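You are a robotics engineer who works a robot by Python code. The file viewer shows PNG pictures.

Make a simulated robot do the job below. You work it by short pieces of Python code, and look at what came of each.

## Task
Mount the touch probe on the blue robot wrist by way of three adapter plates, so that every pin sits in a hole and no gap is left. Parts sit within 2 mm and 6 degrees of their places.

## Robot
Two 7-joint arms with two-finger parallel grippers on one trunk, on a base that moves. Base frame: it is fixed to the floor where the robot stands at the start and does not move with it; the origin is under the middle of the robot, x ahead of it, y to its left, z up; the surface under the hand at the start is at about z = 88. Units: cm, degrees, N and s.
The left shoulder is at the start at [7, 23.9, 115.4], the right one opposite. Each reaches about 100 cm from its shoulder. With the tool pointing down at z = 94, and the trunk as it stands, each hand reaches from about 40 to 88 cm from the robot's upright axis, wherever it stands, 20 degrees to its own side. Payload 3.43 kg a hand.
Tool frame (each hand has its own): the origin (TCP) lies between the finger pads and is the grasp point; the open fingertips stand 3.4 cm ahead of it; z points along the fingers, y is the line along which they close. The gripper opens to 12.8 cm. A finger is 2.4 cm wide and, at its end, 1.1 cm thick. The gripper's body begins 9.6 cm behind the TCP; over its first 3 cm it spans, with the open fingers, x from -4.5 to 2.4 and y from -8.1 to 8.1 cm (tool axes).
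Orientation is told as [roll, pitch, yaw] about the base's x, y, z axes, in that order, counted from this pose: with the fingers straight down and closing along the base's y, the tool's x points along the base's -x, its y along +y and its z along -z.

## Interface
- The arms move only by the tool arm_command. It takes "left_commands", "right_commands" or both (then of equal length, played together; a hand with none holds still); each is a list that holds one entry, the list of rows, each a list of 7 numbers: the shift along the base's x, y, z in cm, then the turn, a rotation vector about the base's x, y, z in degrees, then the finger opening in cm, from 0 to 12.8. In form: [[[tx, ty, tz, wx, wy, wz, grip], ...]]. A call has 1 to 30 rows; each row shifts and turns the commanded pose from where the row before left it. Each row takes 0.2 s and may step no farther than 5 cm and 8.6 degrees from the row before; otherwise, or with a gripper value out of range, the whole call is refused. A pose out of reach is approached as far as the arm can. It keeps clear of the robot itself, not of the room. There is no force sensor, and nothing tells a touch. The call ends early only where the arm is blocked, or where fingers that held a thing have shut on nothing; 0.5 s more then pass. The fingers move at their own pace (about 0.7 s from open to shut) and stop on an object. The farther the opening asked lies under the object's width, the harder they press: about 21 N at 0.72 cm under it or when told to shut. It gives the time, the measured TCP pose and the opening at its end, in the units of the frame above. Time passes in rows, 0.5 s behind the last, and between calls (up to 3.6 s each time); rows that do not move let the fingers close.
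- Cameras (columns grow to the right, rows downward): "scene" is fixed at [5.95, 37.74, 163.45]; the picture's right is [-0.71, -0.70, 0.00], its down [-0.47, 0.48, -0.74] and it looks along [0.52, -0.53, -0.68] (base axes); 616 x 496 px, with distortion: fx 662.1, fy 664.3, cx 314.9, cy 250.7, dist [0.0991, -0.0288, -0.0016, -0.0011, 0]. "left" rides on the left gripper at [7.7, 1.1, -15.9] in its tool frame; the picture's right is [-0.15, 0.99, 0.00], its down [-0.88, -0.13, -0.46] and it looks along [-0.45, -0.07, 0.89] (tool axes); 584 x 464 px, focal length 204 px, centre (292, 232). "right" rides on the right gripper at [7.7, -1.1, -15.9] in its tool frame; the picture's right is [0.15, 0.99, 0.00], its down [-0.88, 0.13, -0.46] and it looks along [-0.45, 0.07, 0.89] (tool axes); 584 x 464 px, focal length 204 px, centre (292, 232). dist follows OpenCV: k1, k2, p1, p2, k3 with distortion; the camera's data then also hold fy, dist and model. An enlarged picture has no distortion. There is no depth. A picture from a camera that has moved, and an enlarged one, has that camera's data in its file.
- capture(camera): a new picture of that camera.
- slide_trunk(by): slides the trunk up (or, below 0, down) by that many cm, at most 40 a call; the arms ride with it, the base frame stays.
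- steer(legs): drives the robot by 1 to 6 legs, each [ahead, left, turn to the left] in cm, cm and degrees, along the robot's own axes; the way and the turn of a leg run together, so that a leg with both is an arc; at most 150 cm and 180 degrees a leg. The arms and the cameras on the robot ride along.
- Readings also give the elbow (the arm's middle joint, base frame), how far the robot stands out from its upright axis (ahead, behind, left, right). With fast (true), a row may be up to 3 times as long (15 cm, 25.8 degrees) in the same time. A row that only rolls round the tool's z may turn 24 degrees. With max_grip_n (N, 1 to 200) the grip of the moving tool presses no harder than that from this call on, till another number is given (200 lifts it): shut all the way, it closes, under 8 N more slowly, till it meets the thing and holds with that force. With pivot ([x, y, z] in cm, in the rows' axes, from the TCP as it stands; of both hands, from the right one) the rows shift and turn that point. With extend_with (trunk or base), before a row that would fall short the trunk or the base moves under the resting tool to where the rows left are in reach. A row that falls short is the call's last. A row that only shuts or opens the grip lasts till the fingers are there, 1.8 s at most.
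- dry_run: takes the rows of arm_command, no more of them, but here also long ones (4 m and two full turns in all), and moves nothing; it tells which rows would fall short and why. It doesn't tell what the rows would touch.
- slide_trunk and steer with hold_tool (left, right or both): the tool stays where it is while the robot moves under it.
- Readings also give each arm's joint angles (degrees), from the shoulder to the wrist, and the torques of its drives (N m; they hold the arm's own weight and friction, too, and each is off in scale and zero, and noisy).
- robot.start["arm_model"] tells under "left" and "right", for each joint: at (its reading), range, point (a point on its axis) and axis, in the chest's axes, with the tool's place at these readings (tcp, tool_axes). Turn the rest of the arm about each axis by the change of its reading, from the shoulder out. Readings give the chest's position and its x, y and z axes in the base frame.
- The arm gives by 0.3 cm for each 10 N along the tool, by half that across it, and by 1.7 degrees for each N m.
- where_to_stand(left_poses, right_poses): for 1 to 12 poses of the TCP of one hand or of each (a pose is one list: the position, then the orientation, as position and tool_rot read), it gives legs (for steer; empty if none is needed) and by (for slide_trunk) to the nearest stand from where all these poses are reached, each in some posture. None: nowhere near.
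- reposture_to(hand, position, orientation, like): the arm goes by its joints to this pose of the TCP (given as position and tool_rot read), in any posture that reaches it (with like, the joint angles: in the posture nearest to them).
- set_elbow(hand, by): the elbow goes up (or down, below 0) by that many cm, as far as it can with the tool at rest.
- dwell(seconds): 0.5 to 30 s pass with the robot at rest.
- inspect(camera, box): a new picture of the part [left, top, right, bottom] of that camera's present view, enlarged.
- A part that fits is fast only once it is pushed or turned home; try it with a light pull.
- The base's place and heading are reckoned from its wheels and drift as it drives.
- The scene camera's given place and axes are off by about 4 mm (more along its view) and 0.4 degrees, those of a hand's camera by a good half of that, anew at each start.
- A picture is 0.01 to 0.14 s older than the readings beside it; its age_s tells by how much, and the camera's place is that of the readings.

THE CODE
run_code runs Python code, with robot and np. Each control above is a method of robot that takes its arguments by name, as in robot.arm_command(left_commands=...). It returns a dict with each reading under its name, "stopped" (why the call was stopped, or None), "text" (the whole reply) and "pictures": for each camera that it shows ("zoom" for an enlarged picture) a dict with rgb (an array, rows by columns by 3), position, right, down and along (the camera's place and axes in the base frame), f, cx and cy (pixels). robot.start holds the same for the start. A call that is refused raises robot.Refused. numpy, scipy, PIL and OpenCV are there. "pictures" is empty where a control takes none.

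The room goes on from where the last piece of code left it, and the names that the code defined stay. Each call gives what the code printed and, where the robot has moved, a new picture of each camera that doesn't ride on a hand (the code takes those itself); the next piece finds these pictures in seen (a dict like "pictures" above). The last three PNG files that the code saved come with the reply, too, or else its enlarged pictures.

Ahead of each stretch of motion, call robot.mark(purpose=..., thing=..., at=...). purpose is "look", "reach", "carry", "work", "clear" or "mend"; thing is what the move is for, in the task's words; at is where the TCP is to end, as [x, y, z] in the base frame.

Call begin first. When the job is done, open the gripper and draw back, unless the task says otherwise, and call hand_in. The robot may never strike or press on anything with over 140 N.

Request:
begin()

```text
The code runs in /workdir/runs/start0.
time_s: 0.0
left_position: [57.53, 17.8, 121.26]
left_tool_rot: [0.0, 0.0, -0.1]
left_finger_gap: 12.8
left_joint angles: [111.1, 32.0, -74.4, 91.3, -69.9, 115.2, -113.7]
left_joint torques: [21.48, -1.59, 8.54, -2.23, -0.18, 0.04, 0.02]
left_elbow: [42.41, 43.88, 129.8]
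right_position: [41.54, -15.35, 125.48]
right_tool_rot: [0.0, 0.0, 0.0]
right_finger_gap: 12.79
right_joint angles: [116.2, 33.4, -64.4, 112.2, -51.2, 115.0, -87.0]
right_joint torques: [18.8, -3.92, 7.31, -4.31, -0.07, -0.08, 0.13]
right_elbow: [40.15, -45.15, 133.34]
trunk travel left (down, up): [-63.4, 30.6]
robot x, y, heading: [0.21, -0.0, -0.0]
stands out: [62.9, 29.9, 52.1, 53.0]
chest position: [0.46, -0.03, 115.48]
chest axes: [[1.0, 0.0, -0.0041], [0.0, 1.0, 0.0], [0.0041, 0.0, 1.0]]
at 0 s; pictures: scene
```

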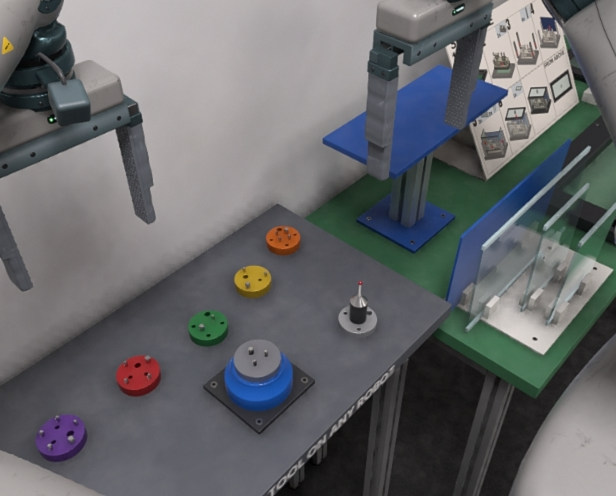

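```python
import numpy as np, cv2, json
from PIL import Image
print(robot.start.keys())
print(robot.start['text'])
print(robot.start['arm_model'])
p=robot.start['pictures']['scene']
print({k:v for k,v in p.items() if k!='rgb'})
def sv(pic,name,s=1):
    im=pic['rgb'] if isinstance(pic,dict) else pic
    if s!=1: im=cv2.resize(im,None,fx=s,fy=s,interpolation=cv2.INTER_CUBIC)
    Image.fromarray(im).save(name)
r=robot.inspect(camera='scene',box=[190,320,330,435]); z=r['pictures']['zoom']; print({k:v for k,v in z.items() if k!='rgb'}, z['rgb'].shape); sv(z,'a.png')
r=robot.capture(camera='left'); print(r['text']); sv(r['pictures']['left'],'l.png',2)
r=robot.capture(camera='right'); sv(r['pictures']['right'],'r.png',2)
```

```text
dict_keys(['stopped', 'text', 'time_s', 'left_position', 'left_tool_rot', 'left_finger_gap', 'left_joint angles', 'left_joint torques', 'left_elbow', 'right_position', 'right_tool_rot', 'right_finger_gap', 'right_joint angles', 'right_joint torques', 'right_elbow', 'trunk travel left (down, up)', 'robot x, y, heading', 'stands out', 'chest position', 'chest axes', 'pictures', 'arm_model'])
time_s: 0.0
left_position: [57.53, 17.8, 121.26]
left_tool_rot: [0.0, 0.0, -0.1]
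left_finger_gap: 12.8
left_joint angles: [111.1, 32.0, -74.4, 91.3, -69.9, 115.2, -113.7]
left_joint torques: [21.48, -1.59, 8.54, -2.23, -0.18, 0.04, 0.02]
left_elbow: [42.41, 43.88, 129.8]
right_position: [41.54, -15.35, 125.48]
right_tool_rot: [0.0, 0.0, 0.0]
right_finger_gap: 12.79
right_joint angles: [116.2, 33.4, -64.4, 112.2, -51.2, 115.0, -87.0]
right_joint torques: [18.8, -3.92, 7.31, -4.31, -0.07, -0.08, 0.13]
right_elbow: [40.15, -45.15, 133.34]
trunk travel left (down, up): [-63.4, 30.6]
robot x, y, heading: [0.21, -0.0, -0.0]
stands out: [62.9, 29.9, 52.1, 53.0]
chest position: [0.46, -0.03, 115.48]
chest axes: [[1.0, 0.0, -0.0041], [0.0, 1.0, 0.0], [0.0041, 0.0, 1.0]]
{'left': {'at': [111.06, 32.03, -74.44, 91.27, -69.93, 115.17, -113.75], 'range': [[-66.0, 170.0], [-23.0, 147.0], [-147.0, 147.0], [2.0, 144.0], [-164.0, 164.0], [-115.0, 115.0], [-172.0, 172.0]], 'point': [[6.53, 16.33, 0.06], [6.53, 23.94, 0.06], [16.68, 30.76, 4.02], [41.61, 43.99, 14.67], [48.1, 36.74, 20.32], [56.37, 17.79, 30.13], [56.41, 17.79, 24.63]], 'axis': [[0.0, -1.0, 0.0], [-0.3631, 0.0, 0.9318], [-0.79, -0.5303, -0.3078], [0.4823, -0.2274, -0.846], [-0.3611, 0.8283, -0.4285], [0.9152, 0.403, 0.0077], [-0.0085, 0.0, 1.0]], 'slides': [False, False, False, False, False, False, False], 'tcp': [56.57, 17.78, 6.53], 'tool_axes': [[-1.0, -0.0003, -0.0085], [-0.0003, 1.0, -0.0001], [0.0085, 0.0, -1.0]]}, 'right': {'at': [116.18, 33.37, -64.37, 112.21, -51.17, 115.01, -87.05], 'range': [[-66.0, 170.0], [-23.0, 147.0], [-147.0, 147.0], [2.0, 144.0], [-164.0, 164.0], [-115.0, 115.0], [-172.0, 172.0]], 'point': [[6.53, -16.33, 0.06], [6.53, -23.95, 0.06], [16.14, -31.02, 4.84], [39.4, -45.05, 17.96], [41.43, -36.04, 24.39], [40.29, -15.32, 34.05], [40.33, -15.32, 28.55]], 'axis': [[0.0, -1.0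, 0.0], [0.4449, 0.0, -0.8956], [0.748, -0.55, 0.3715], [-0.6141, -0.3613, 0.7017], [-0.0497, 0.905, 0.4224], [-0.9986, -0.0516, -0.007], [0.007, -0.0001, -1.0]], 'slides': [False, False, False, False, False, False, False], 'tcp': [40.46, -15.32, 10.45], 'tool_axes': [[-1.0, -0.0001, -0.007], [-0.0001, 1.0, -0.0001], [0.007, -0.0001, -1.0]]}}
{'position': array([  5.95,  37.74, 163.45]), 'right': array([-0.7138, -0.7003,  0.    ]), 'down': array([-0.4728,  0.4819, -0.7377]), 'along': array([ 0.5167, -0.5266, -0.6751]), 'f': 662.1, 'cx': 314.9, 'cy': 250.7, 'fy': 664.3, 'dist': array([ 0.0991, -0.0288, -0.0016, -0.0011,  0.    ]), 'model': 'radial', 'age_s': 0.047}
{'position': array([  5.95,  37.74, 163.45]), 'right': array([-0.7138, -0.7003,  0.    ]), 'down': array([-0.4728,  0.4819, -0.7377]), 'along': array([ 0.5167, -0.5266, -0.6751]), 'f': 2911.3, 'cx': 547.9, 'cy': -302.5, 'age_s': 0.047} (500, 616, 3)
taken
at 0 s; pictures: a.png, l.png, r.png
```

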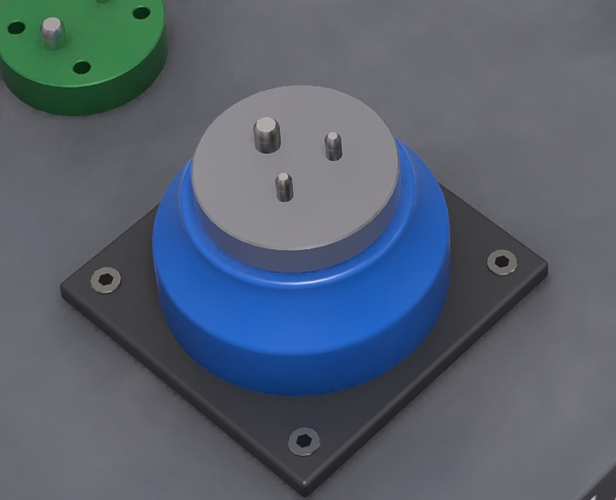

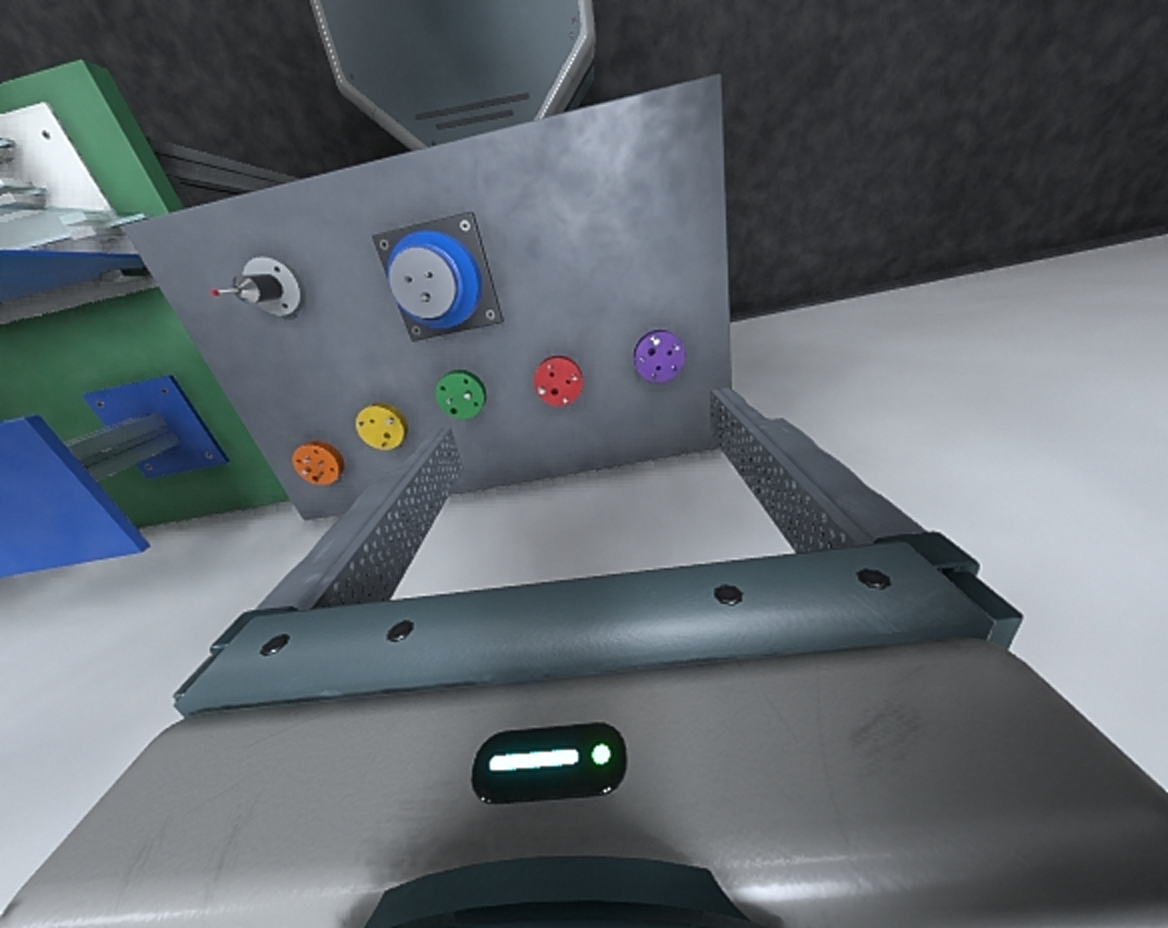

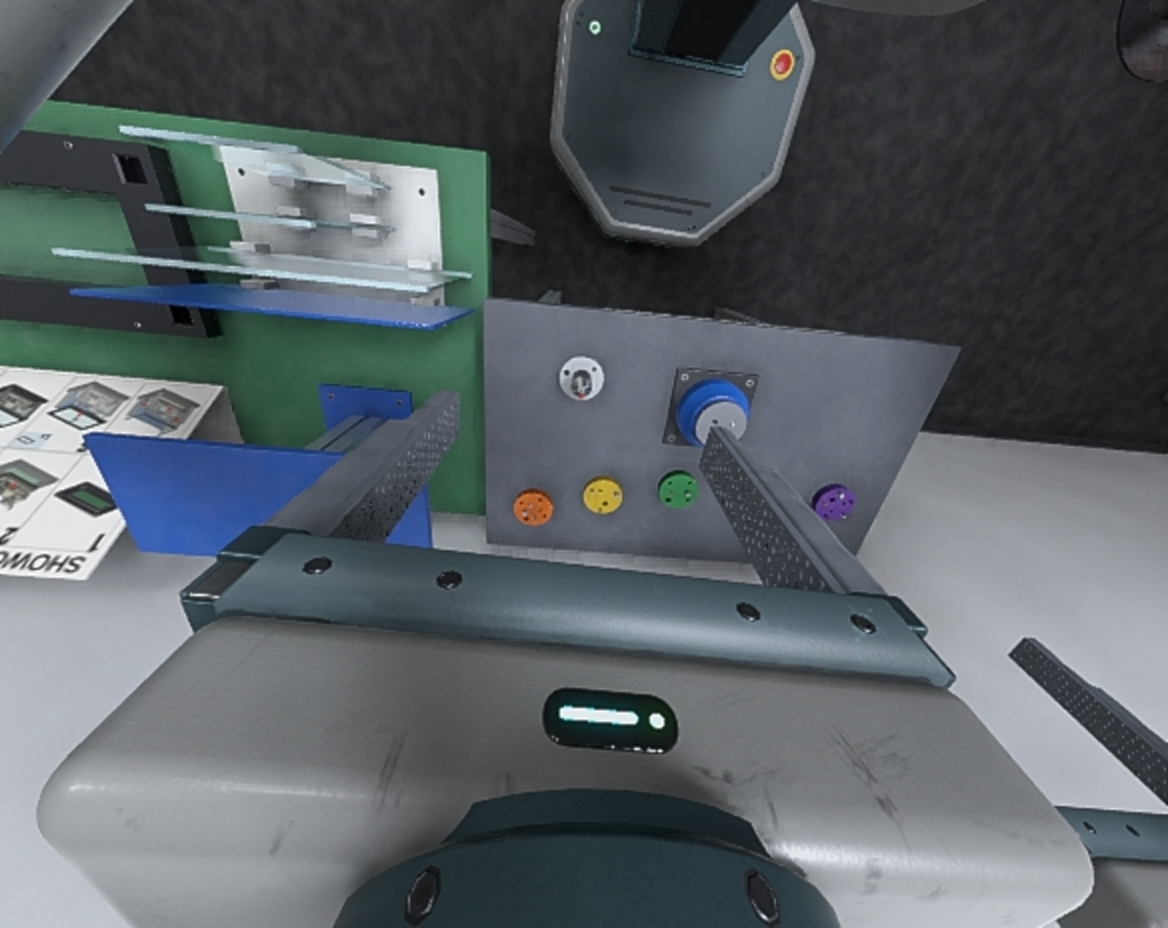

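```python
Z={}
cs={'purple':(61,436),'red':(138,374),'green':(208,326),'yellow':(253,280),'orange':(284,239),'probe':(358,310),'wrist':(258,362)}
cl={'purple':(330,178),'red':(279,190),'green':(230,197),'yellow':(190,213),'orange':(159,231),'probe':(130,143),'wrist':(212,141)}
cr={'purple':(417,251),'green':(339,244),'yellow':(301,247),'orange':(266,253),'probe':(290,189),'wrist':(358,209)}
def zoom(cam,c,h):
    W,H=(616,496) if cam=='scene' else (584,464)
    r=robot.inspect(camera=cam,box=[int(c[0]-h),int(c[1]-h),int(c[0]+h),int(c[1]+h)])
    return r['pictures']['zoom']
for k,c in cs.items(): Z['scene',k]=zoom('scene',c,40)
for k,c in cl.items(): Z['left',k]=zoom('left',c,28)
for k,c in cr.items(): Z['right',k]=zoom('right',c,28)
for k,z in Z.items(): print(k,z['rgb'].shape,z['f'],z['cx'],z['cy'])
def mont(ims,n=4):
    ims=list(ims)
    while len(ims)%n: ims.append(np.zeros_like(ims[0]))
    return np.vstack([np.hstack(ims[i:i+n]) for i in range(0,len(ims),n)])
for cam in ['scene','left','right']:
    sv(mont([z['rgb'] for k,z in Z.items() if k[0]==cam],4 if cam!='right' else 3),cam+'.png')
```

```text
('scene', 'purple') (500, 616, 3) 4218.2 1891.3 -904.4
('scene', 'red') (500, 616, 3) 4188.2 1414.1 -519.9
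('scene', 'green') (500, 616, 3) 4167.0 977.0 -220.5
('scene', 'yellow') (500, 616, 3) 4158.6 695.6 67.0
('scene', 'orange') (500, 616, 3) 4158.6 501.6 323.3
('scene', 'probe') (500, 616, 3) 4162.8 37.2 -120.8
('scene', 'wrist') (500, 616, 3) 4175.4 665.3 -446.9
('left', 'purple') (464, 584, 3) 1687.0 -22.9 679.4
('left', 'red') (464, 584, 3) 1687.0 399.7 580.0
('left', 'green') (464, 584, 3) 1687.0 805.7 522.0
('left', 'yellow') (464, 584, 3) 1687.0 1137.1 389.4
('left', 'orange') (464, 584, 3) 1687.0 1394.0 240.3
('left', 'probe') (464, 584, 3) 1687.0 1634.3 969.4
('left', 'wrist') (464, 584, 3) 1687.0 954.9 986.0
('right', 'purple') (464, 584, 3) 1687.0 -743.7 74.6
('right', 'green') (464, 584, 3) 1687.0 -97.4 132.6
('right', 'yellow') (464, 584, 3) 1687.0 217.4 107.7
('right', 'orange') (464, 584, 3) 1687.0 507.4 58.0
('right', 'probe') (464, 584, 3) 1687.0 308.6 588.3
('right', 'wrist') (464, 584, 3) 1687.0 -254.9 422.6
at 0 s; pictures: right.png
```

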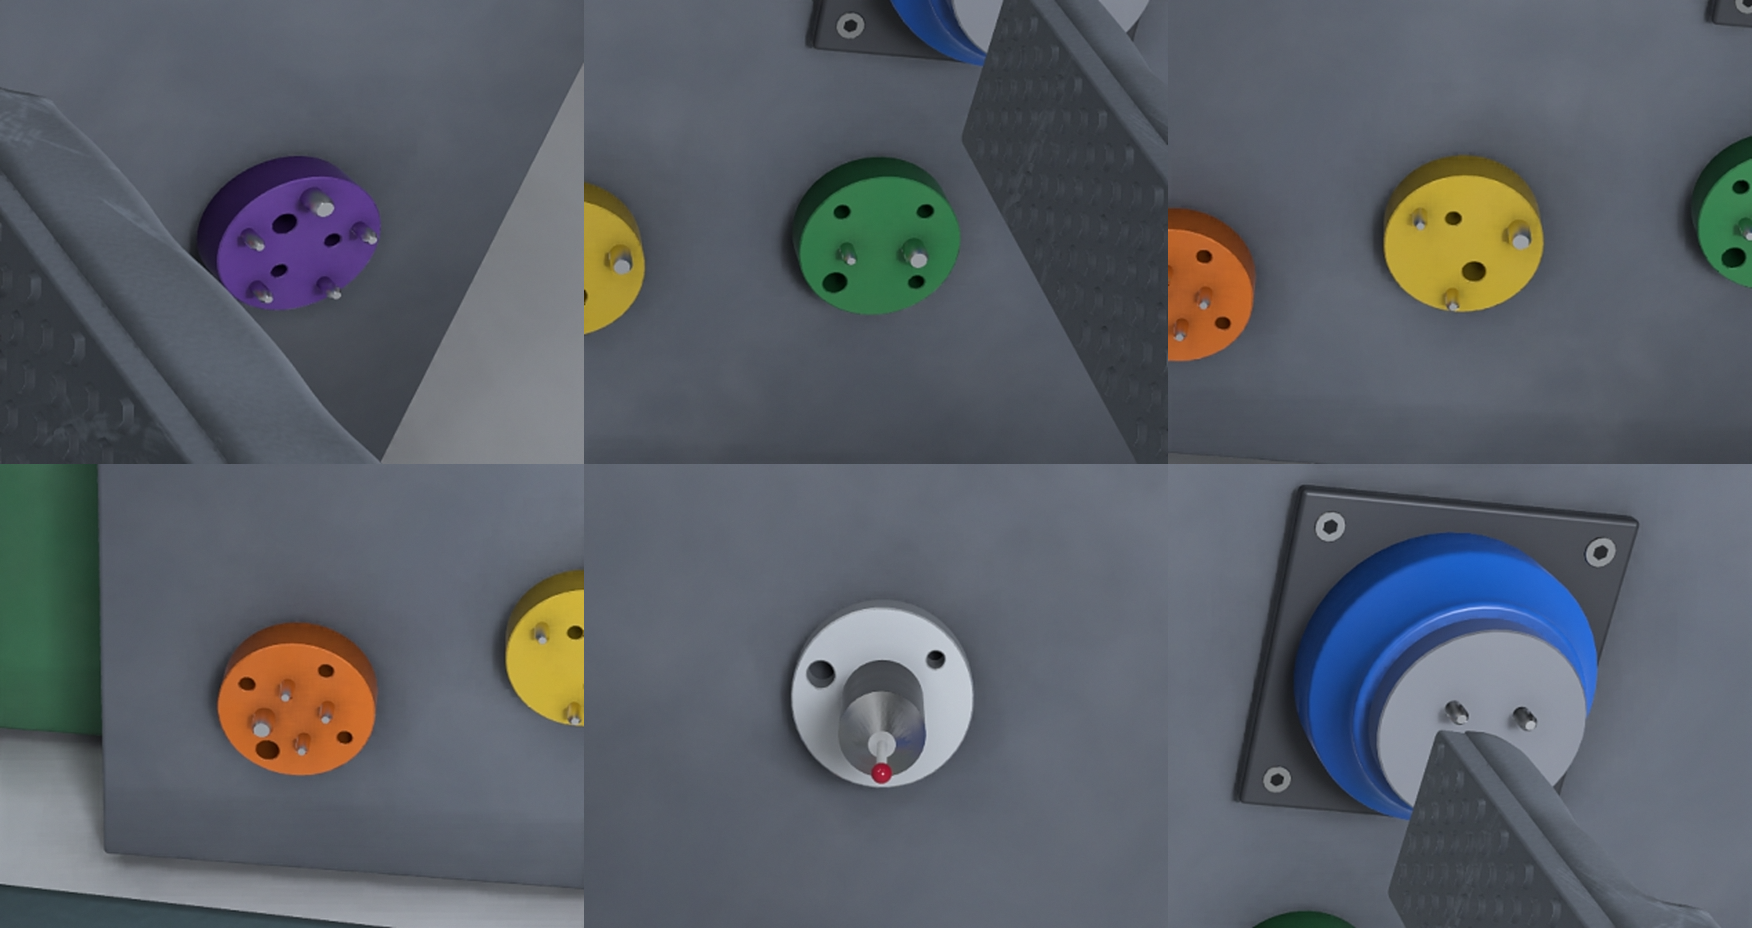

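```python
import os
print(os.getcwd(), os.listdir('.'))
sv(mont([Z['scene',k]['rgb'] for k in ['purple','red','green','yellow','orange','probe']],3),'s1.png')
sv(mont([Z['left',k]['rgb'] for k in ['purple','red','green','yellow','orange','probe']],3),'l1.png')
sv(np.hstack([Z['left','wrist']['rgb'],Z['scene','wrist']['rgb'][:464]]),'w1.png')
```

```text
/workdir/runs/start0 ['now.json', '.link', 'r.png', '.new', 'a.png', '.mark', 'scene.png', '.shown', 'l.png', 'printed.txt', 'left.png', 'pics', 'right.png']
at 0 s; pictures: s1.png, l1.png, w1.png
```

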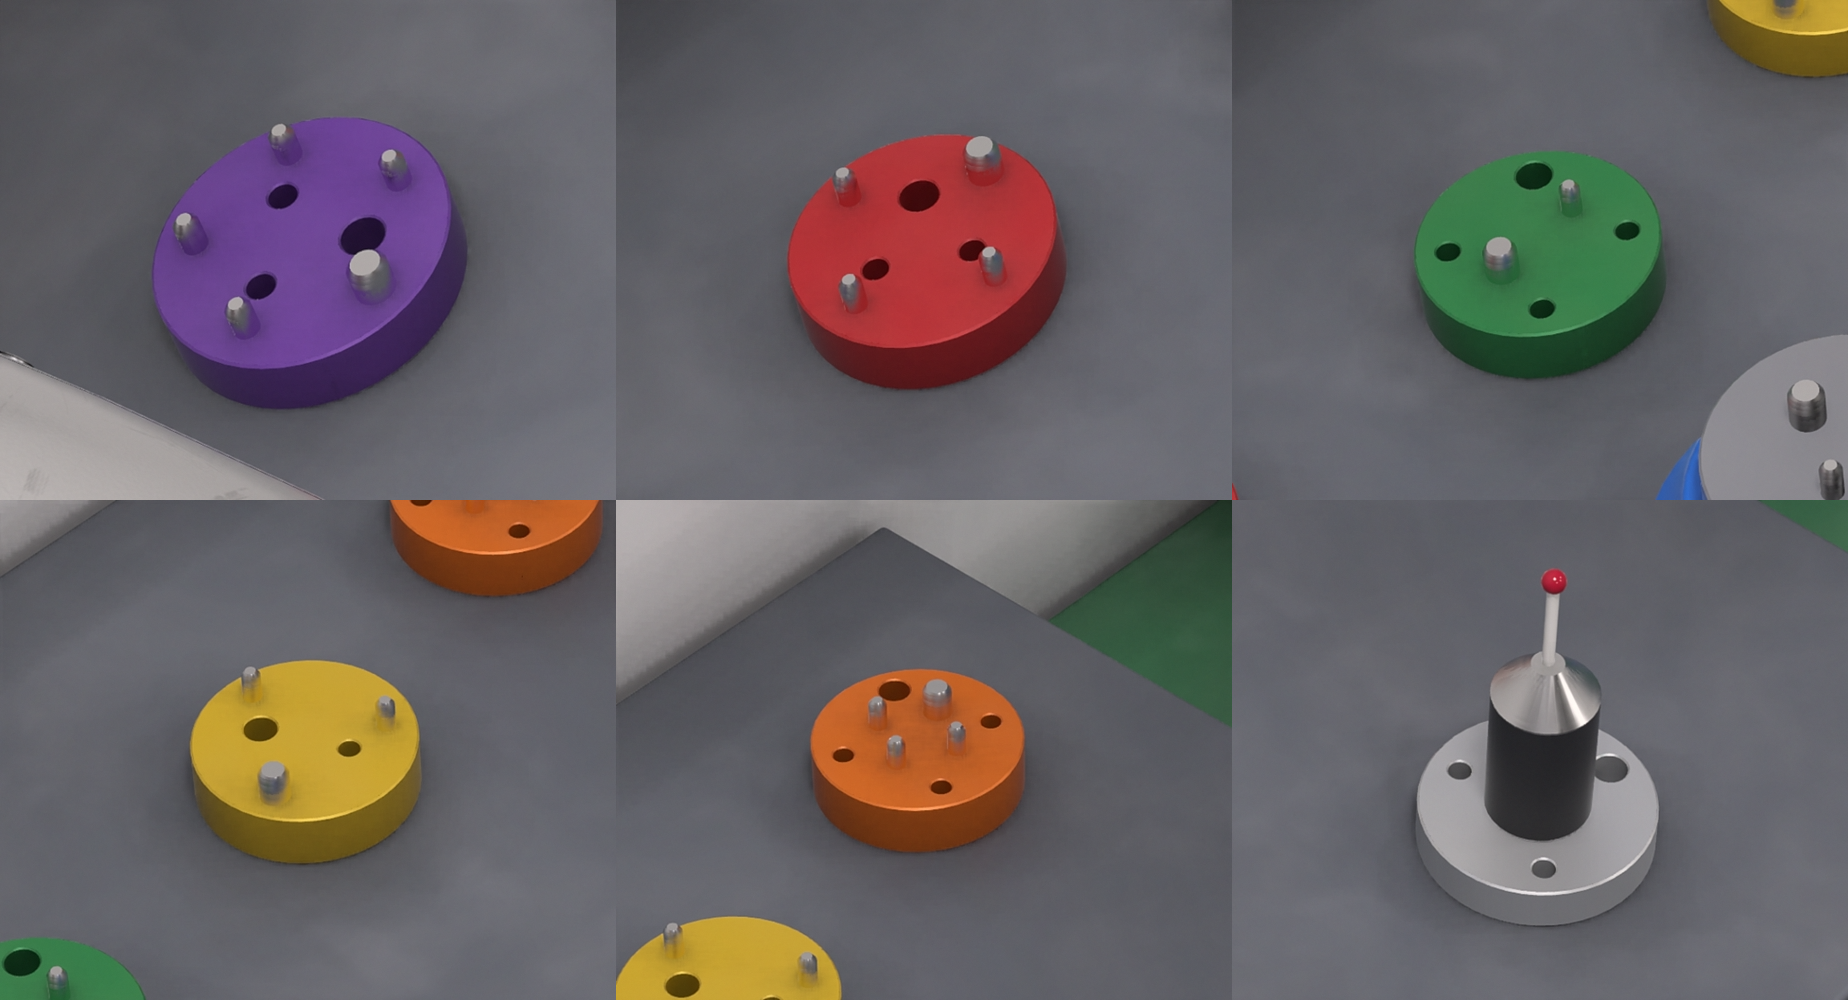

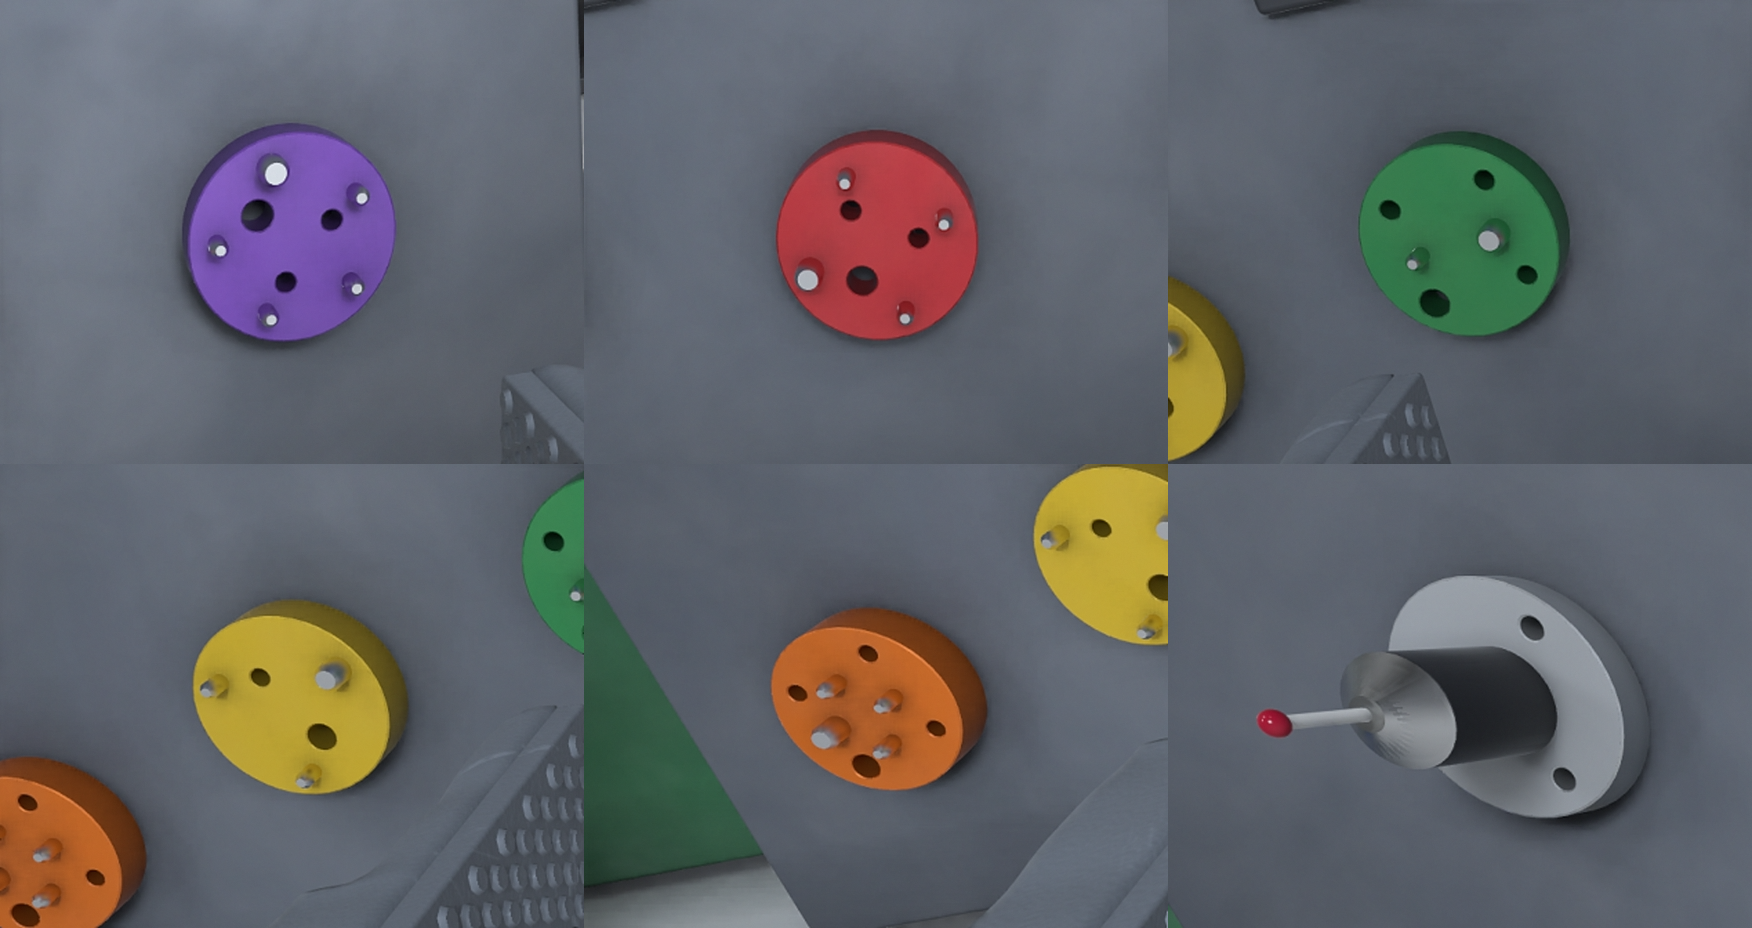

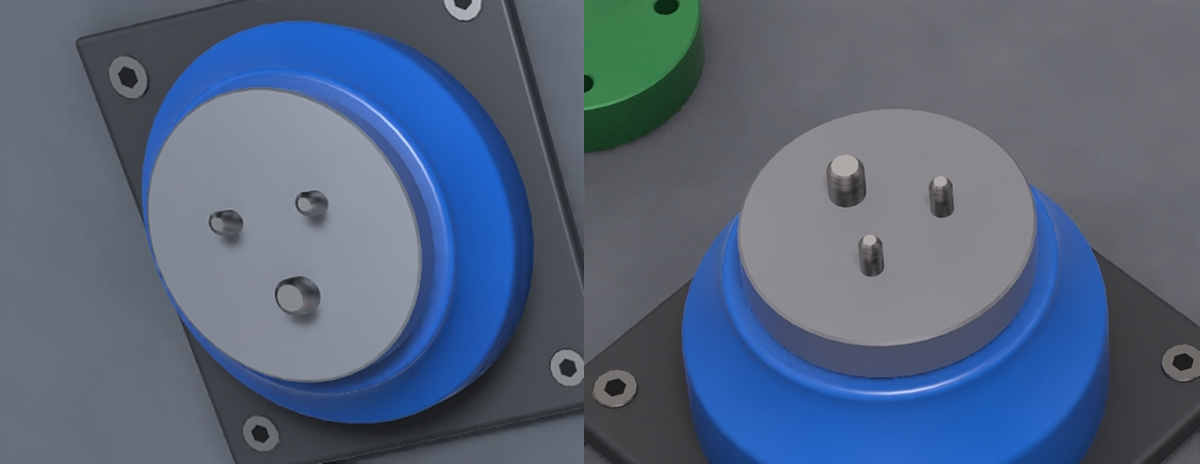

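```python
from scipy.optimize import least_squares
from scipy.spatial.transform import Rotation as Rot
from scipy import ndimage as ndi
def camR(z):
    R=np.array([z['right'],z['down'],z['along']]); u,s,v=np.linalg.svd(R); return u@v
def ray(z,uv):
    uv=np.atleast_2d(np.array(uv,float))
    d=np.c_[(uv[:,0]-z['cx'])/z['f'],(uv[:,1]-z['cy'])/z['f'],np.ones(len(uv))]@camR(z)
    return d/np.linalg.norm(d,axis=1)[:,None]
def proj(z,P):
    q=(np.atleast_2d(P)-z['position'])@camR(z).T
    return np.c_[z['f']*q[:,0]/q[:,2]+z['cx'],z['f']*q[:,1]/q[:,2]+z['cy']]
def onz(z,uv,h):
    d=ray(z,uv); return z['position']+d*((h-z['position'][2])/d[:,2])[:,None]
def tri(obs):
    A=np.zeros((3,3));b=np.zeros(3)
    for z,uv in obs:
        d=ray(z,uv)[0];M=np.eye(3)-np.outer(d,d);A+=M;b+=M@z['position']
    P=np.linalg.solve(A,b)
    return P,[round(float(np.linalg.norm(np.cross(P-z['position'],ray(z,uv)[0]))),2) for z,uv in obs]
np.set_printoptions(precision=2,suppress=True,linewidth=160)
# hand-picked: H = holes (big first), P = pin tops (big first)
def S(x,y): return (x%616,y%500)
def L(x,y): return (x%584,y%464)
F={
('purple','H0'):dict(scene=S(362,235),left=L(257,215),right=L(284,223)),
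('purple','H1'):dict(scene=S(261,286),left=L(331,219),right=L(332,240)),
('purple','H2'):dict(scene=S(283,196),left=L(286,281),right=L(279,270)),
('purple','P0'):dict(scene=S(365,264),left=L(276,173),right=L(325,208)),
('red','H0'):dict(scene=S(918,196),left=L(862,280)),
('red','H1'):dict(scene=S(972,250),left=L(850,210)),
('red','H2'):dict(scene=S(875,269),left=L(918,237)),
('red','P0'):dict(scene=S(979,147),left=L(807,279)),
('red','P1'):dict(scene=S(989,252),left=L(844,183)),
('red','P2'):dict(scene=S(848,279),left=L(943,224)),
('red','P3'):dict(scene=S(842,173),left=L(905,318)),
('green','H0'):dict(scene=S(1534,175),left=L(1434,303),right=L(834,282)),
('green','H1'):dict(scene=S(1627,231),left=L(1389,210),right=L(842,211)),
('green','H2'):dict(scene=S(1541,309),left=L(1484,179),right=L(925,211)),
('green','H3'):dict(scene=S(1447,252),left=L(1526,274),right=L(916,282)),
('green','P0'):dict(scene=S(1498,247),left=L(1489,240),right=L(918,259)),
('green','P1'):dict(scene=S(1568,185),left=L(1412,264),right=L(850,260)),
('yellow','H0'):dict(scene=S(260,728),left=L(321,736),right=L(1473,271)),
('yellow','H1'):dict(scene=S(349,748),left=L(260,677),right=L(1453,218)),
('yellow','P0'):dict(scene=S(272,770),left=L(326,679),right=L(1521,239)),
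('yellow','P1'):dict(scene=S(250,671),left=L(303,782),right=L(1453,306)),
('yellow','P2'):dict(scene=S(385,700),left=L(206,690),right=L(1420,224)),
('orange','H0'):dict(scene=S(894,690),left=L(866,766),right=L(267,749)),
('orange','H1'):dict(scene=S(990,721),left=L(797,693),right=L(247,683)),
('orange','H2'):dict(scene=S(941,787),left=L(868,653),right=L(326,670)),
('orange','H3'):dict(scene=S(843,755),left=L(935,728),right=L(344,737)),
('probe','H0'):dict(scene=S(1610,768),right=L(820,673)),
('probe','H1'):dict(scene=S(1543,868),left=L(1531,628),right=L(935,659)),
('probe','H2'):dict(scene=S(1459,770),left=L(1564,779)),
('probe','ball'):dict(scene=S(1553,581),left=L(1274,722),right=L(881,773)),
('wrist','P0'):dict(scene=(844-584,166),left=(289,297)),
('wrist','P1'):dict(scene=(940-584,182),left=(217,223),right=L(1462,717)),
('wrist','P2'):dict(scene=(870-584,240),left=(304,203),right=L(1530,722)),
}
for k,o in F.items():
    print(k,*tri([(Z[c,k[0]],uv) for c,uv in o.items()]))
```

```text
('purple', 'H0') [60.82 25.55 89.15] [0.17, 0.14, 0.2]
('purple', 'H1') [61.23 27.59 89.16] [0.15, 0.13, 0.18]
('purple', 'H2') [62.78 26.22 89.16] [0.14, 0.13, 0.2]
('purple', 'P0') [59.55 26.01 90.05] [0.15, 0.14, 0.2]
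('red', 'H0') [64.09 13.54 88.87] [0.18, 0.18]
('red', 'H1') [61.97 13.57 88.92] [0.18, 0.18]
('red', 'H2') [63.04 15.38 88.94] [0.17, 0.17]
('red', 'P0') [63.57 12.08 89.77] [0.19, 0.19]
('red', 'P1') [60.95 13.65 89.87] [0.18, 0.18]
('red', 'P2') [62.52 16.21 89.86] [0.16, 0.16]
('red', 'P3') [65.14 14.66 89.75] [0.15, 0.15]
('green', 'H0') [64.43  0.9  89.26] [0.24, 0.32, 0.18]
('green', 'H1') [61.47  0.46 89.28] [0.27, 0.35, 0.18]
('green', 'H2') [61.02  3.41 89.25] [0.25, 0.31, 0.15]
('green', 'H3') [63.97  3.86 89.26] [0.24, 0.32, 0.16]
('green', 'P0') [62.55  3.35 90.13] [0.24, 0.31, 0.18]
('green', 'P1') [62.92  0.96 90.14] [0.25, 0.33, 0.17]
('yellow', 'H0') [66.34 -8.36 89.35] [0.29, 0.37, 0.16]
('yellow', 'H1') [64.21 -9.46 89.37] [0.3, 0.38, 0.16]
('yellow', 'P0') [64.28 -7.04 90.23] [0.29, 0.38, 0.21]
('yellow', 'P1') [67.4  -8.97 90.23] [0.26, 0.36, 0.17]
('yellow', 'P2') [ 64.12 -10.68  90.26] [0.3, 0.36, 0.16]
('orange', 'H0') [ 70.87 -19.97  89.44] [0.33, 0.42, 0.17]
('orange', 'H1') [ 68.06 -20.93  89.46] [0.35, 0.44, 0.17]
('orange', 'H2') [ 67.09 -18.14  89.43] [0.34, 0.42, 0.16]
('orange', 'H3') [ 69.9  -17.19  89.43] [0.34, 0.42, 0.16]
('probe', 'H0') [ 47.59 -16.64  88.41] [0.12, 0.12]
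('probe', 'H1') [ 46.45 -13.16  89.01] [0.4, 0.39, 0.1]
('probe', 'H2') [ 50.02 -14.01  89.08] [0.38, 0.38]
('probe', 'ball') [ 47.93 -14.6   96.57] [0.4, 0.39, 0.07]
('wrist', 'P0') [51.27  3.4  94.73] [0.29, 0.29]
('wrist', 'P1') [49.43  2.32 94.81] [0.29, 0.31, 0.12]
('wrist', 'P2') [49.31  4.38 94.78] [0.28, 0.28, 0.14]
at 0 s; pictures: none, as the robot has not moved
```

```python
# part models: frame at top-face centre, yaw = direction of big hole (wrist: big pin)
SH=dict(R=3.0,Rw=3.5,Rp=3.1,ri=1.2,ro=2.1,hb=0.46,hs=0.31,tb=0.28,ts=0.14,ph=0.9)
PARTS={'wrist':dict(R='Rw',H=None,P=(3,'ri')),'red':dict(R='R',H=(3,'ri'),P=(4,'ro')),'green':dict(R='R',H=(4,'ro'),P=(2,'ri')),
'yellow':dict(R='R',H=(2,'ri'),P=(3,'ro')),'purple':dict(R='R',H=(3,'ri'),P=(5,'ro')),'orange':dict(R='R',H=(4,'ro'),P=(4,'ri')),'probe':dict(R='Rp',H=(3,'ro'),P=None)}
F['orange','P0']=dict(scene=S(936,687),left=L(823,739),right=L(261,729))
T={k:tri([(Z[c,k[0]],uv) for c,uv in o.items()])[0] for k,o in F.items()}
POSE={}
for n,d in PARTS.items():
    key='P' if n=='wrist' else 'H'
    pts=np.array([v for k,v in T.items() if k[0]==n and k[1][0]==key]); c=pts.mean(0)
    a=np.degrees(np.arctan2(*(T[n,key+'0']-c)[1::-1]))
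    if n=='wrist': c[2]-=0.9
    POSE[n]=np.r_[c,a]
    if d['P']: SH['d_'+n]=0. if n=='wrist' else (np.degrees(np.arctan2(*(T[n,'P0']-c)[1::-1]))-a+180)%360-180
    print(n,POSE[n],SH.get('d_'+n))
def circles(n,sh=None):
    sh=sh or SH; d=PARTS[n]; out={'rim':(np.zeros(3),sh[d['R']])}
    if d['H']:
        k,r=d['H']
        for i in range(k):
            a=2*np.pi*i/k; out['H%d'%i]=(np.array([sh[r]*np.cos(a),sh[r]*np.sin(a),0]),sh['hb' if i==0 else 'hs'])
    if d['P']:
        k,r=d['P']
        for i in range(k):
            a=2*np.pi*i/k+np.radians(sh['d_'+n]); out['P%d'%i]=(np.array([sh[r]*np.cos(a),sh[r]*np.sin(a),sh['ph']]),sh['tb' if i==0 else 'ts'])
    return out
def rect(z,c,h,half=4,n=600):
    g=(np.arange(n)-(n-1)/2)*2*half/n
    X=c[0]-g[:,None]+0*g[None,:]; Y=c[1]-g[None,:]+0*g[:,None]
    uv=proj(z,np.c_[X.ravel(),Y.ravel(),np.full(n*n,h)]).astype(np.float32)
    im=cv2.remap(z['rgb'],uv[:,0].reshape(n,n),uv[:,1].reshape(n,n),cv2.INTER_CUBIC)
    return im
# per-picture initial poses
PP={}
for (cam,n),z in Z.items():
    p=POSE[n].copy(); 
    if n=='probe': p[2]=89.0
    ds=[]
    for k,o in F.items():
        if k[0]==n and cam in o and k[1][0] in 'HP':
            ds.append(onz(z,o[cam],p[2]+(0.9 if k[1][0]=='P' else 0))[0][:2]-T[k][:2])
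    p[:2]+=np.mean(ds,0); PP[cam,n]=p
ims=[]
for cam,n in [('left','red'),('scene','red'),('left','wrist'),('scene','wrist'),('scene','probe'),('right','probe')]:
    p=PP[cam,n]; im=rect(Z[cam,n],p,p[2])
    for r in (1.2,2.1,3.0,3.5): cv2.circle(im,(300,300),int(r*75),(255,255,0),1)
    ims.append(im)
sv(mont(ims,3),'a.png')
```

```text
wrist [50.    3.37 93.87  1.32] 0.0
red [ 63.03  14.16  88.91 -30.53] -45.03168919267608
green [ 62.72   2.16  89.26 -36.34] 134.66278551953695
yellow [65.28 -8.91 89.36 27.36] 90.76968886343388
purple [  61.61   26.45   89.16 -131.24] -36.71625250983706
orange [ 68.98 -19.06  89.44 -25.8 ] -43.853964016326415
probe [  48.02  -14.6    88.83 -101.96] None
at 0 s; pictures: a.png
```

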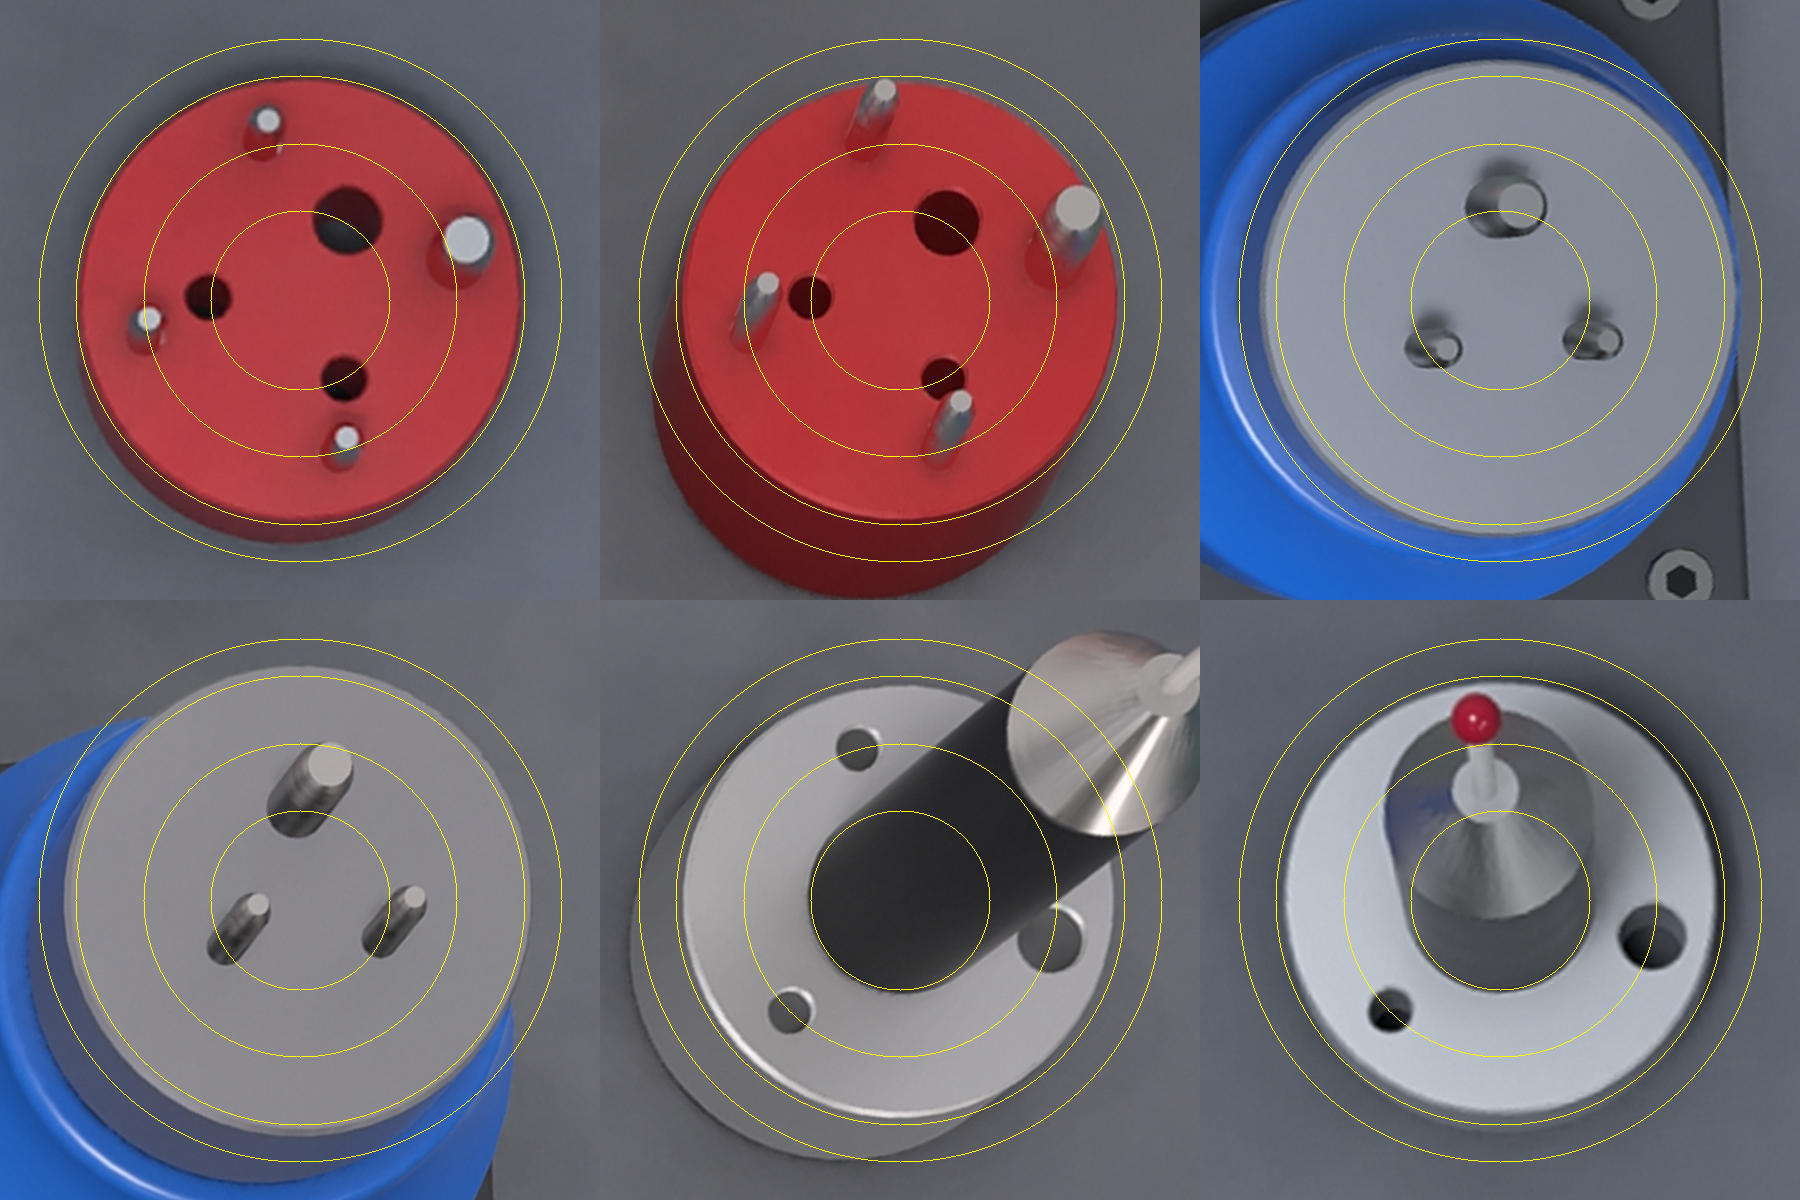

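```python
SH.update(R=2.92,Rw=3.12,Rp=2.9,d_red=-45,d_green=135,d_yellow=90,d_purple=-36,d_orange=-45,hb=0.45,hs=0.3,tb=0.29,ts=0.14)
def Rz(a): return Rot.from_euler('z',a,degrees=True).as_matrix()
def fitcircle(z,c,r,sign,search=0.12,band=0.06,Rm=np.eye(3),chan=None):
    """sign +1: brighter outside (hole); -1: brighter inside; 0: any. returns 3D centre, radius, inlier share, rms"""
    im=z['rgb'].astype(float)
    g=im.max(2) if sign>0 else (im.min(2) if sign<0 else im.mean(2))
    if chan is not None: g=chan(im)
    g=ndi.gaussian_filter(g,0.8)
    th=np.linspace(0,2*np.pi,72,endpoint=False); U=np.c_[np.cos(th),np.sin(th),0*th]@Rm.T
    def samp(P):
        uv=proj(z,P.reshape(-1,3)); return ndi.map_coordinates(g,[uv[:,1],uv[:,0]],order=1,mode='nearest').reshape(P.shape[:-1])
    pxs=np.linalg.norm(c-z['position'])/z['f']
    e=max(pxs,0.015)
    if search>0:
        o=np.arange(-search,search+1e-6,0.02); O=np.array([(a,b,0) for a in o for b in o])@Rm.T
        d=samp(c+O[:,None]+U[None]*(r+1.5*e))-samp(c+O[:,None]+U[None]*(r-1.5*e))
        d=d*sign if sign else abs(d)
        c=c+O[np.argmax((np.sign(d)*np.sqrt(abs(d))).mean(1))]
    for it in range(3):
        rs=r+np.linspace(-band,band,41)
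        d=samp(c+U[:,None]*(rs[None,:,None]+e*.6))-samp(c+U[:,None]*(rs[None,:,None]-e*.6))
        d=d*sign if sign else abs(d)
        i=d.argmax(1); s=d.max(1); ok=(i>0)&(i<40)&(s>max(1.5,0.15*np.median(s)))
        if ok.sum()<15: return c,r,0,9
        xy=np.c_[np.cos(th),np.sin(th)][ok]*rs[i][ok,None]
        f=least_squares(lambda p:np.linalg.norm(xy-p[:2],axis=1)-p[2],[0,0,r],loss='cauchy',f_scale=0.4*e)
        c=c+Rm@np.r_[f.x[:2],0]; r=f.x[2]; inl=abs(f.fun)<0.8*e
    return c,r,inl.sum()/72,np.sqrt(np.mean(f.fun[inl]**2)) if inl.any() else 9
def measure(z,n,p,search=0.12,skip=(),Rm=None,draw=True):
    Rm=Rz(p[3]) if Rm is None else Rm
    out={}; im=cv2.resize(z['rgb'],None,fx=2,fy=2,interpolation=cv2.INTER_CUBIC)
    for k,(c,r) in circles(n).items():
        if k=='rim' or k in skip: continue
        c2,r2,q,rms=fitcircle(z,p[:3]+Rm@c,r,1 if k[0]=='H' else -1,search,Rm=Rm)
        good=q>0.6 and abs(r2-r)<0.035
        if good: out[k]=(proj(z,c2)[0],r2,q)
        th=np.linspace(0,2*np.pi,40); uv=proj(z,c2+r2*np.c_[np.cos(th),np.sin(th),0*th]@Rm.T)
        cv2.polylines(im,[np.round((uv*2+.5)*16).astype(np.int32)],True,(0,255,255) if good else (255,0,255),1,cv2.LINE_AA,4)
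    return out,im
OBS={};ims=[]
for (cam,n),z in Z.items():
    skip={('left','probe'):['H0'],('right','probe'):['H2'],('right','wrist'):['P0']}.get((cam,n),())
    o,im=measure(z,n,PP[cam,n],skip=skip); OBS[cam,n]=o
    u=(proj(z,PP[cam,n][:3])[0]*2).astype(int)
    ims.append(cv2.getRectSubPix(im,(440,400),(float(u[0]),float(u[1]-20))))
    print(cam,n,{k:(round(v[1],3),round(v[2],2)) for k,v in o.items()})
sv(mont(ims[:12],4),'a.png'); sv(mont(ims[12:],4),'b.png')
```

```text
scene purple {'H0': (np.float64(0.436), np.float64(0.85)), 'H1': (np.float64(0.287), np.float64(0.94)), 'H2': (np.float64(0.286), np.float64(1.0)), 'P0': (np.float64(0.292), np.float64(1.0)), 'P1': (np.float64(0.142), np.float64(1.0)), 'P2': (np.float64(0.143), np.float64(0.99)), 'P3': (np.float64(0.143), np.float64(0.96)), 'P4': (np.float64(0.144), np.float64(0.99))}
scene red {'H0': (np.float64(0.435), np.float64(1.0)), 'H1': (np.float64(0.286), np.float64(1.0)), 'H2': (np.float64(0.285), np.float64(0.82)), 'P0': (np.float64(0.294), np.float64(0.99)), 'P1': (np.float64(0.143), np.float64(1.0)), 'P2': (np.float64(0.143), np.float64(1.0)), 'P3': (np.float64(0.143), np.float64(1.0))}
scene green {'H0': (np.float64(0.43), np.float64(0.97)), 'H1': (np.float64(0.283), np.float64(0.94)), 'H2': (np.float64(0.285), np.float64(0.97)), 'H3': (np.float64(0.284), np.float64(1.0)), 'P0': (np.float64(0.293), np.float64(0.89)), 'P1': (np.float64(0.148), np.float64(0.81))}
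scene yellow {'H0': (np.float64(0.428), np.float64(1.0)), 'H1': (np.float64(0.283), np.float64(1.0)), 'P0': (np.float64(0.293), np.float64(0.85)), 'P1': (np.float64(0.147), np.float64(0.81)), 'P2': (np.float64(0.15), np.float64(0.74))}
scene orange {'H0': (np.float64(0.426), np.float64(0.99)), 'H1': (np.float64(0.279), np.float64(1.0)), 'H2': (np.float64(0.276), np.float64(1.0)), 'H3': (np.float64(0.277), np.float64(1.0)), 'P0': (np.float64(0.293), np.float64(0.72)), 'P3': (np.float64(0.148), np.float64(0.82))}
scene probe {'H0': (np.float64(0.429), np.float64(0.79)), 'H1': (np.float64(0.283), np.float64(0.99)), 'H2': (np.float64(0.282), np.float64(1.0))}
scene wrist {'P0': (np.float64(0.287), np.float64(1.0)), 'P1': (np.float64(0.138), np.float64(1.0)), 'P2': (np.float64(0.14), np.float64(0.96))}
left purple {'H0': (np.float64(0.451), np.float64(1.0)), 'H1': (np.float64(0.299), np.float64(1.0)), 'H2': (np.float64(0.299), np.float64(1.0)), 'P0': (np.float64(0.296), np.float64(1.0)), 'P1': (np.float64(0.144), np.float64(1.0)), 'P2': (np.float64(0.143), np.float64(1.0)), 'P3': (np.float64(0.143), np.float64(1.0)), 'P4': (np.float64(0.144), np.float64(1.0))}
left red {'H0': (np.float64(0.456), np.float64(0.99)), 'H1': (np.float64(0.301), np.float64(1.0)), 'H2': (np.float64(0.302), np.float64(1.0)), 'P0': (np.float64(0.297), np.float64(1.0)), 'P1': (np.float64(0.146), np.float64(1.0)), 'P2': (np.float64(0.145), np.float64(1.0)), 'P3': (np.float64(0.145), np.float64(1.0))}
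left green {'H0': (np.float64(0.447), np.float64(1.0)), 'H1': (np.float64(0.296), np.float64(1.0)), 'H2': (np.float64(0.295), np.float64(1.0)), 'H3': (np.float64(0.297), np.float64(1.0)), 'P0': (np.float64(0.295), np.float64(1.0)), 'P1': (np.float64(0.141), np.float64(1.0))}
left yellow {'H0': (np.float64(0.438), np.float64(1.0)), 'H1': (np.float64(0.288), np.float64(1.0)), 'P0': (np.float64(0.294), np.float64(1.0)), 'P1': (np.float64(0.145), np.float64(1.0)), 'P2': (np.float64(0.146), np.float64(0.97))}
left orange {'H0': (np.float64(0.436), np.float64(1.0)), 'H1': (np.float64(0.286), np.float64(1.0)), 'H2': (np.float64(0.287), np.float64(1.0)), 'H3': (np.float64(0.286), np.float64(1.0)), 'P0': (np.float64(0.301), np.float64(0.92)), 'P1': (np.float64(0.147), np.float64(0.93)), 'P2': (np.float64(0.145), np.float64(0.89)), 'P3': (np.float64(0.146), np.float64(0.86))}
left probe {'H1': (np.float64(0.289), np.float64(1.0)), 'H2': (np.float64(0.287), np.float64(1.0))}
left wrist {'P0': (np.float64(0.293), np.float64(1.0)), 'P1': (np.float64(0.142), np.float64(0.96)), 'P2': (np.float64(0.14), np.float64(0.96))}
right purple {'H0': (np.float64(0.432), np.float64(1.0)), 'H1': (np.float64(0.283), np.float64(1.0)), 'H2': (np.float64(0.279), np.float64(1.0)), 'P0': (np.float64(0.295), np.float64(0.93)), 'P1': (np.float64(0.145), np.float64(0.9)), 'P2': (np.float64(0.146), np.float64(0.88)), 'P3': (np.float64(0.151), np.float64(0.88)), 'P4': (np.float64(0.149), np.float64(0.94))}
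right green {'H0': (np.float64(0.441), np.float64(1.0)), 'H1': (np.float64(0.288), np.float64(1.0)), 'H2': (np.float64(0.288), np.float64(1.0)), 'H3': (np.float64(0.29), np.float64(1.0)), 'P0': (np.float64(0.292), np.float64(0.97)), 'P1': (np.float64(0.143), np.float64(0.99))}
right yellow {'H0': (np.float64(0.434), np.float64(1.0)), 'H1': (np.float64(0.288), np.float64(1.0)), 'P0': (np.float64(0.291), np.float64(0.94)), 'P1': (np.float64(0.137), np.float64(1.0)), 'P2': (np.float64(0.151), np.float64(0.9))}
right orange {'H0': (np.float64(0.435), np.float64(1.0)), 'H1': (np.float64(0.283), np.float64(1.0)), 'H2': (np.float64(0.282), np.float64(1.0)), 'H3': (np.float64(0.29), np.float64(0.96)), 'P0': (np.float64(0.294), np.float64(0.97)), 'P1': (np.float64(0.142), np.float64(0.97)), 'P2': (np.float64(0.138), np.float64(1.0)), 'P3': (np.float64(0.139), np.float64(1.0))}
right probe {'H0': (np.float64(0.442), np.float64(1.0))}
right wrist {'P1': (np.float64(0.138), np.float64(1.0)), 'P2': (np.float64(0.135), np.float64(0.94))}
at 0 s; pictures: a.png, b.png
```

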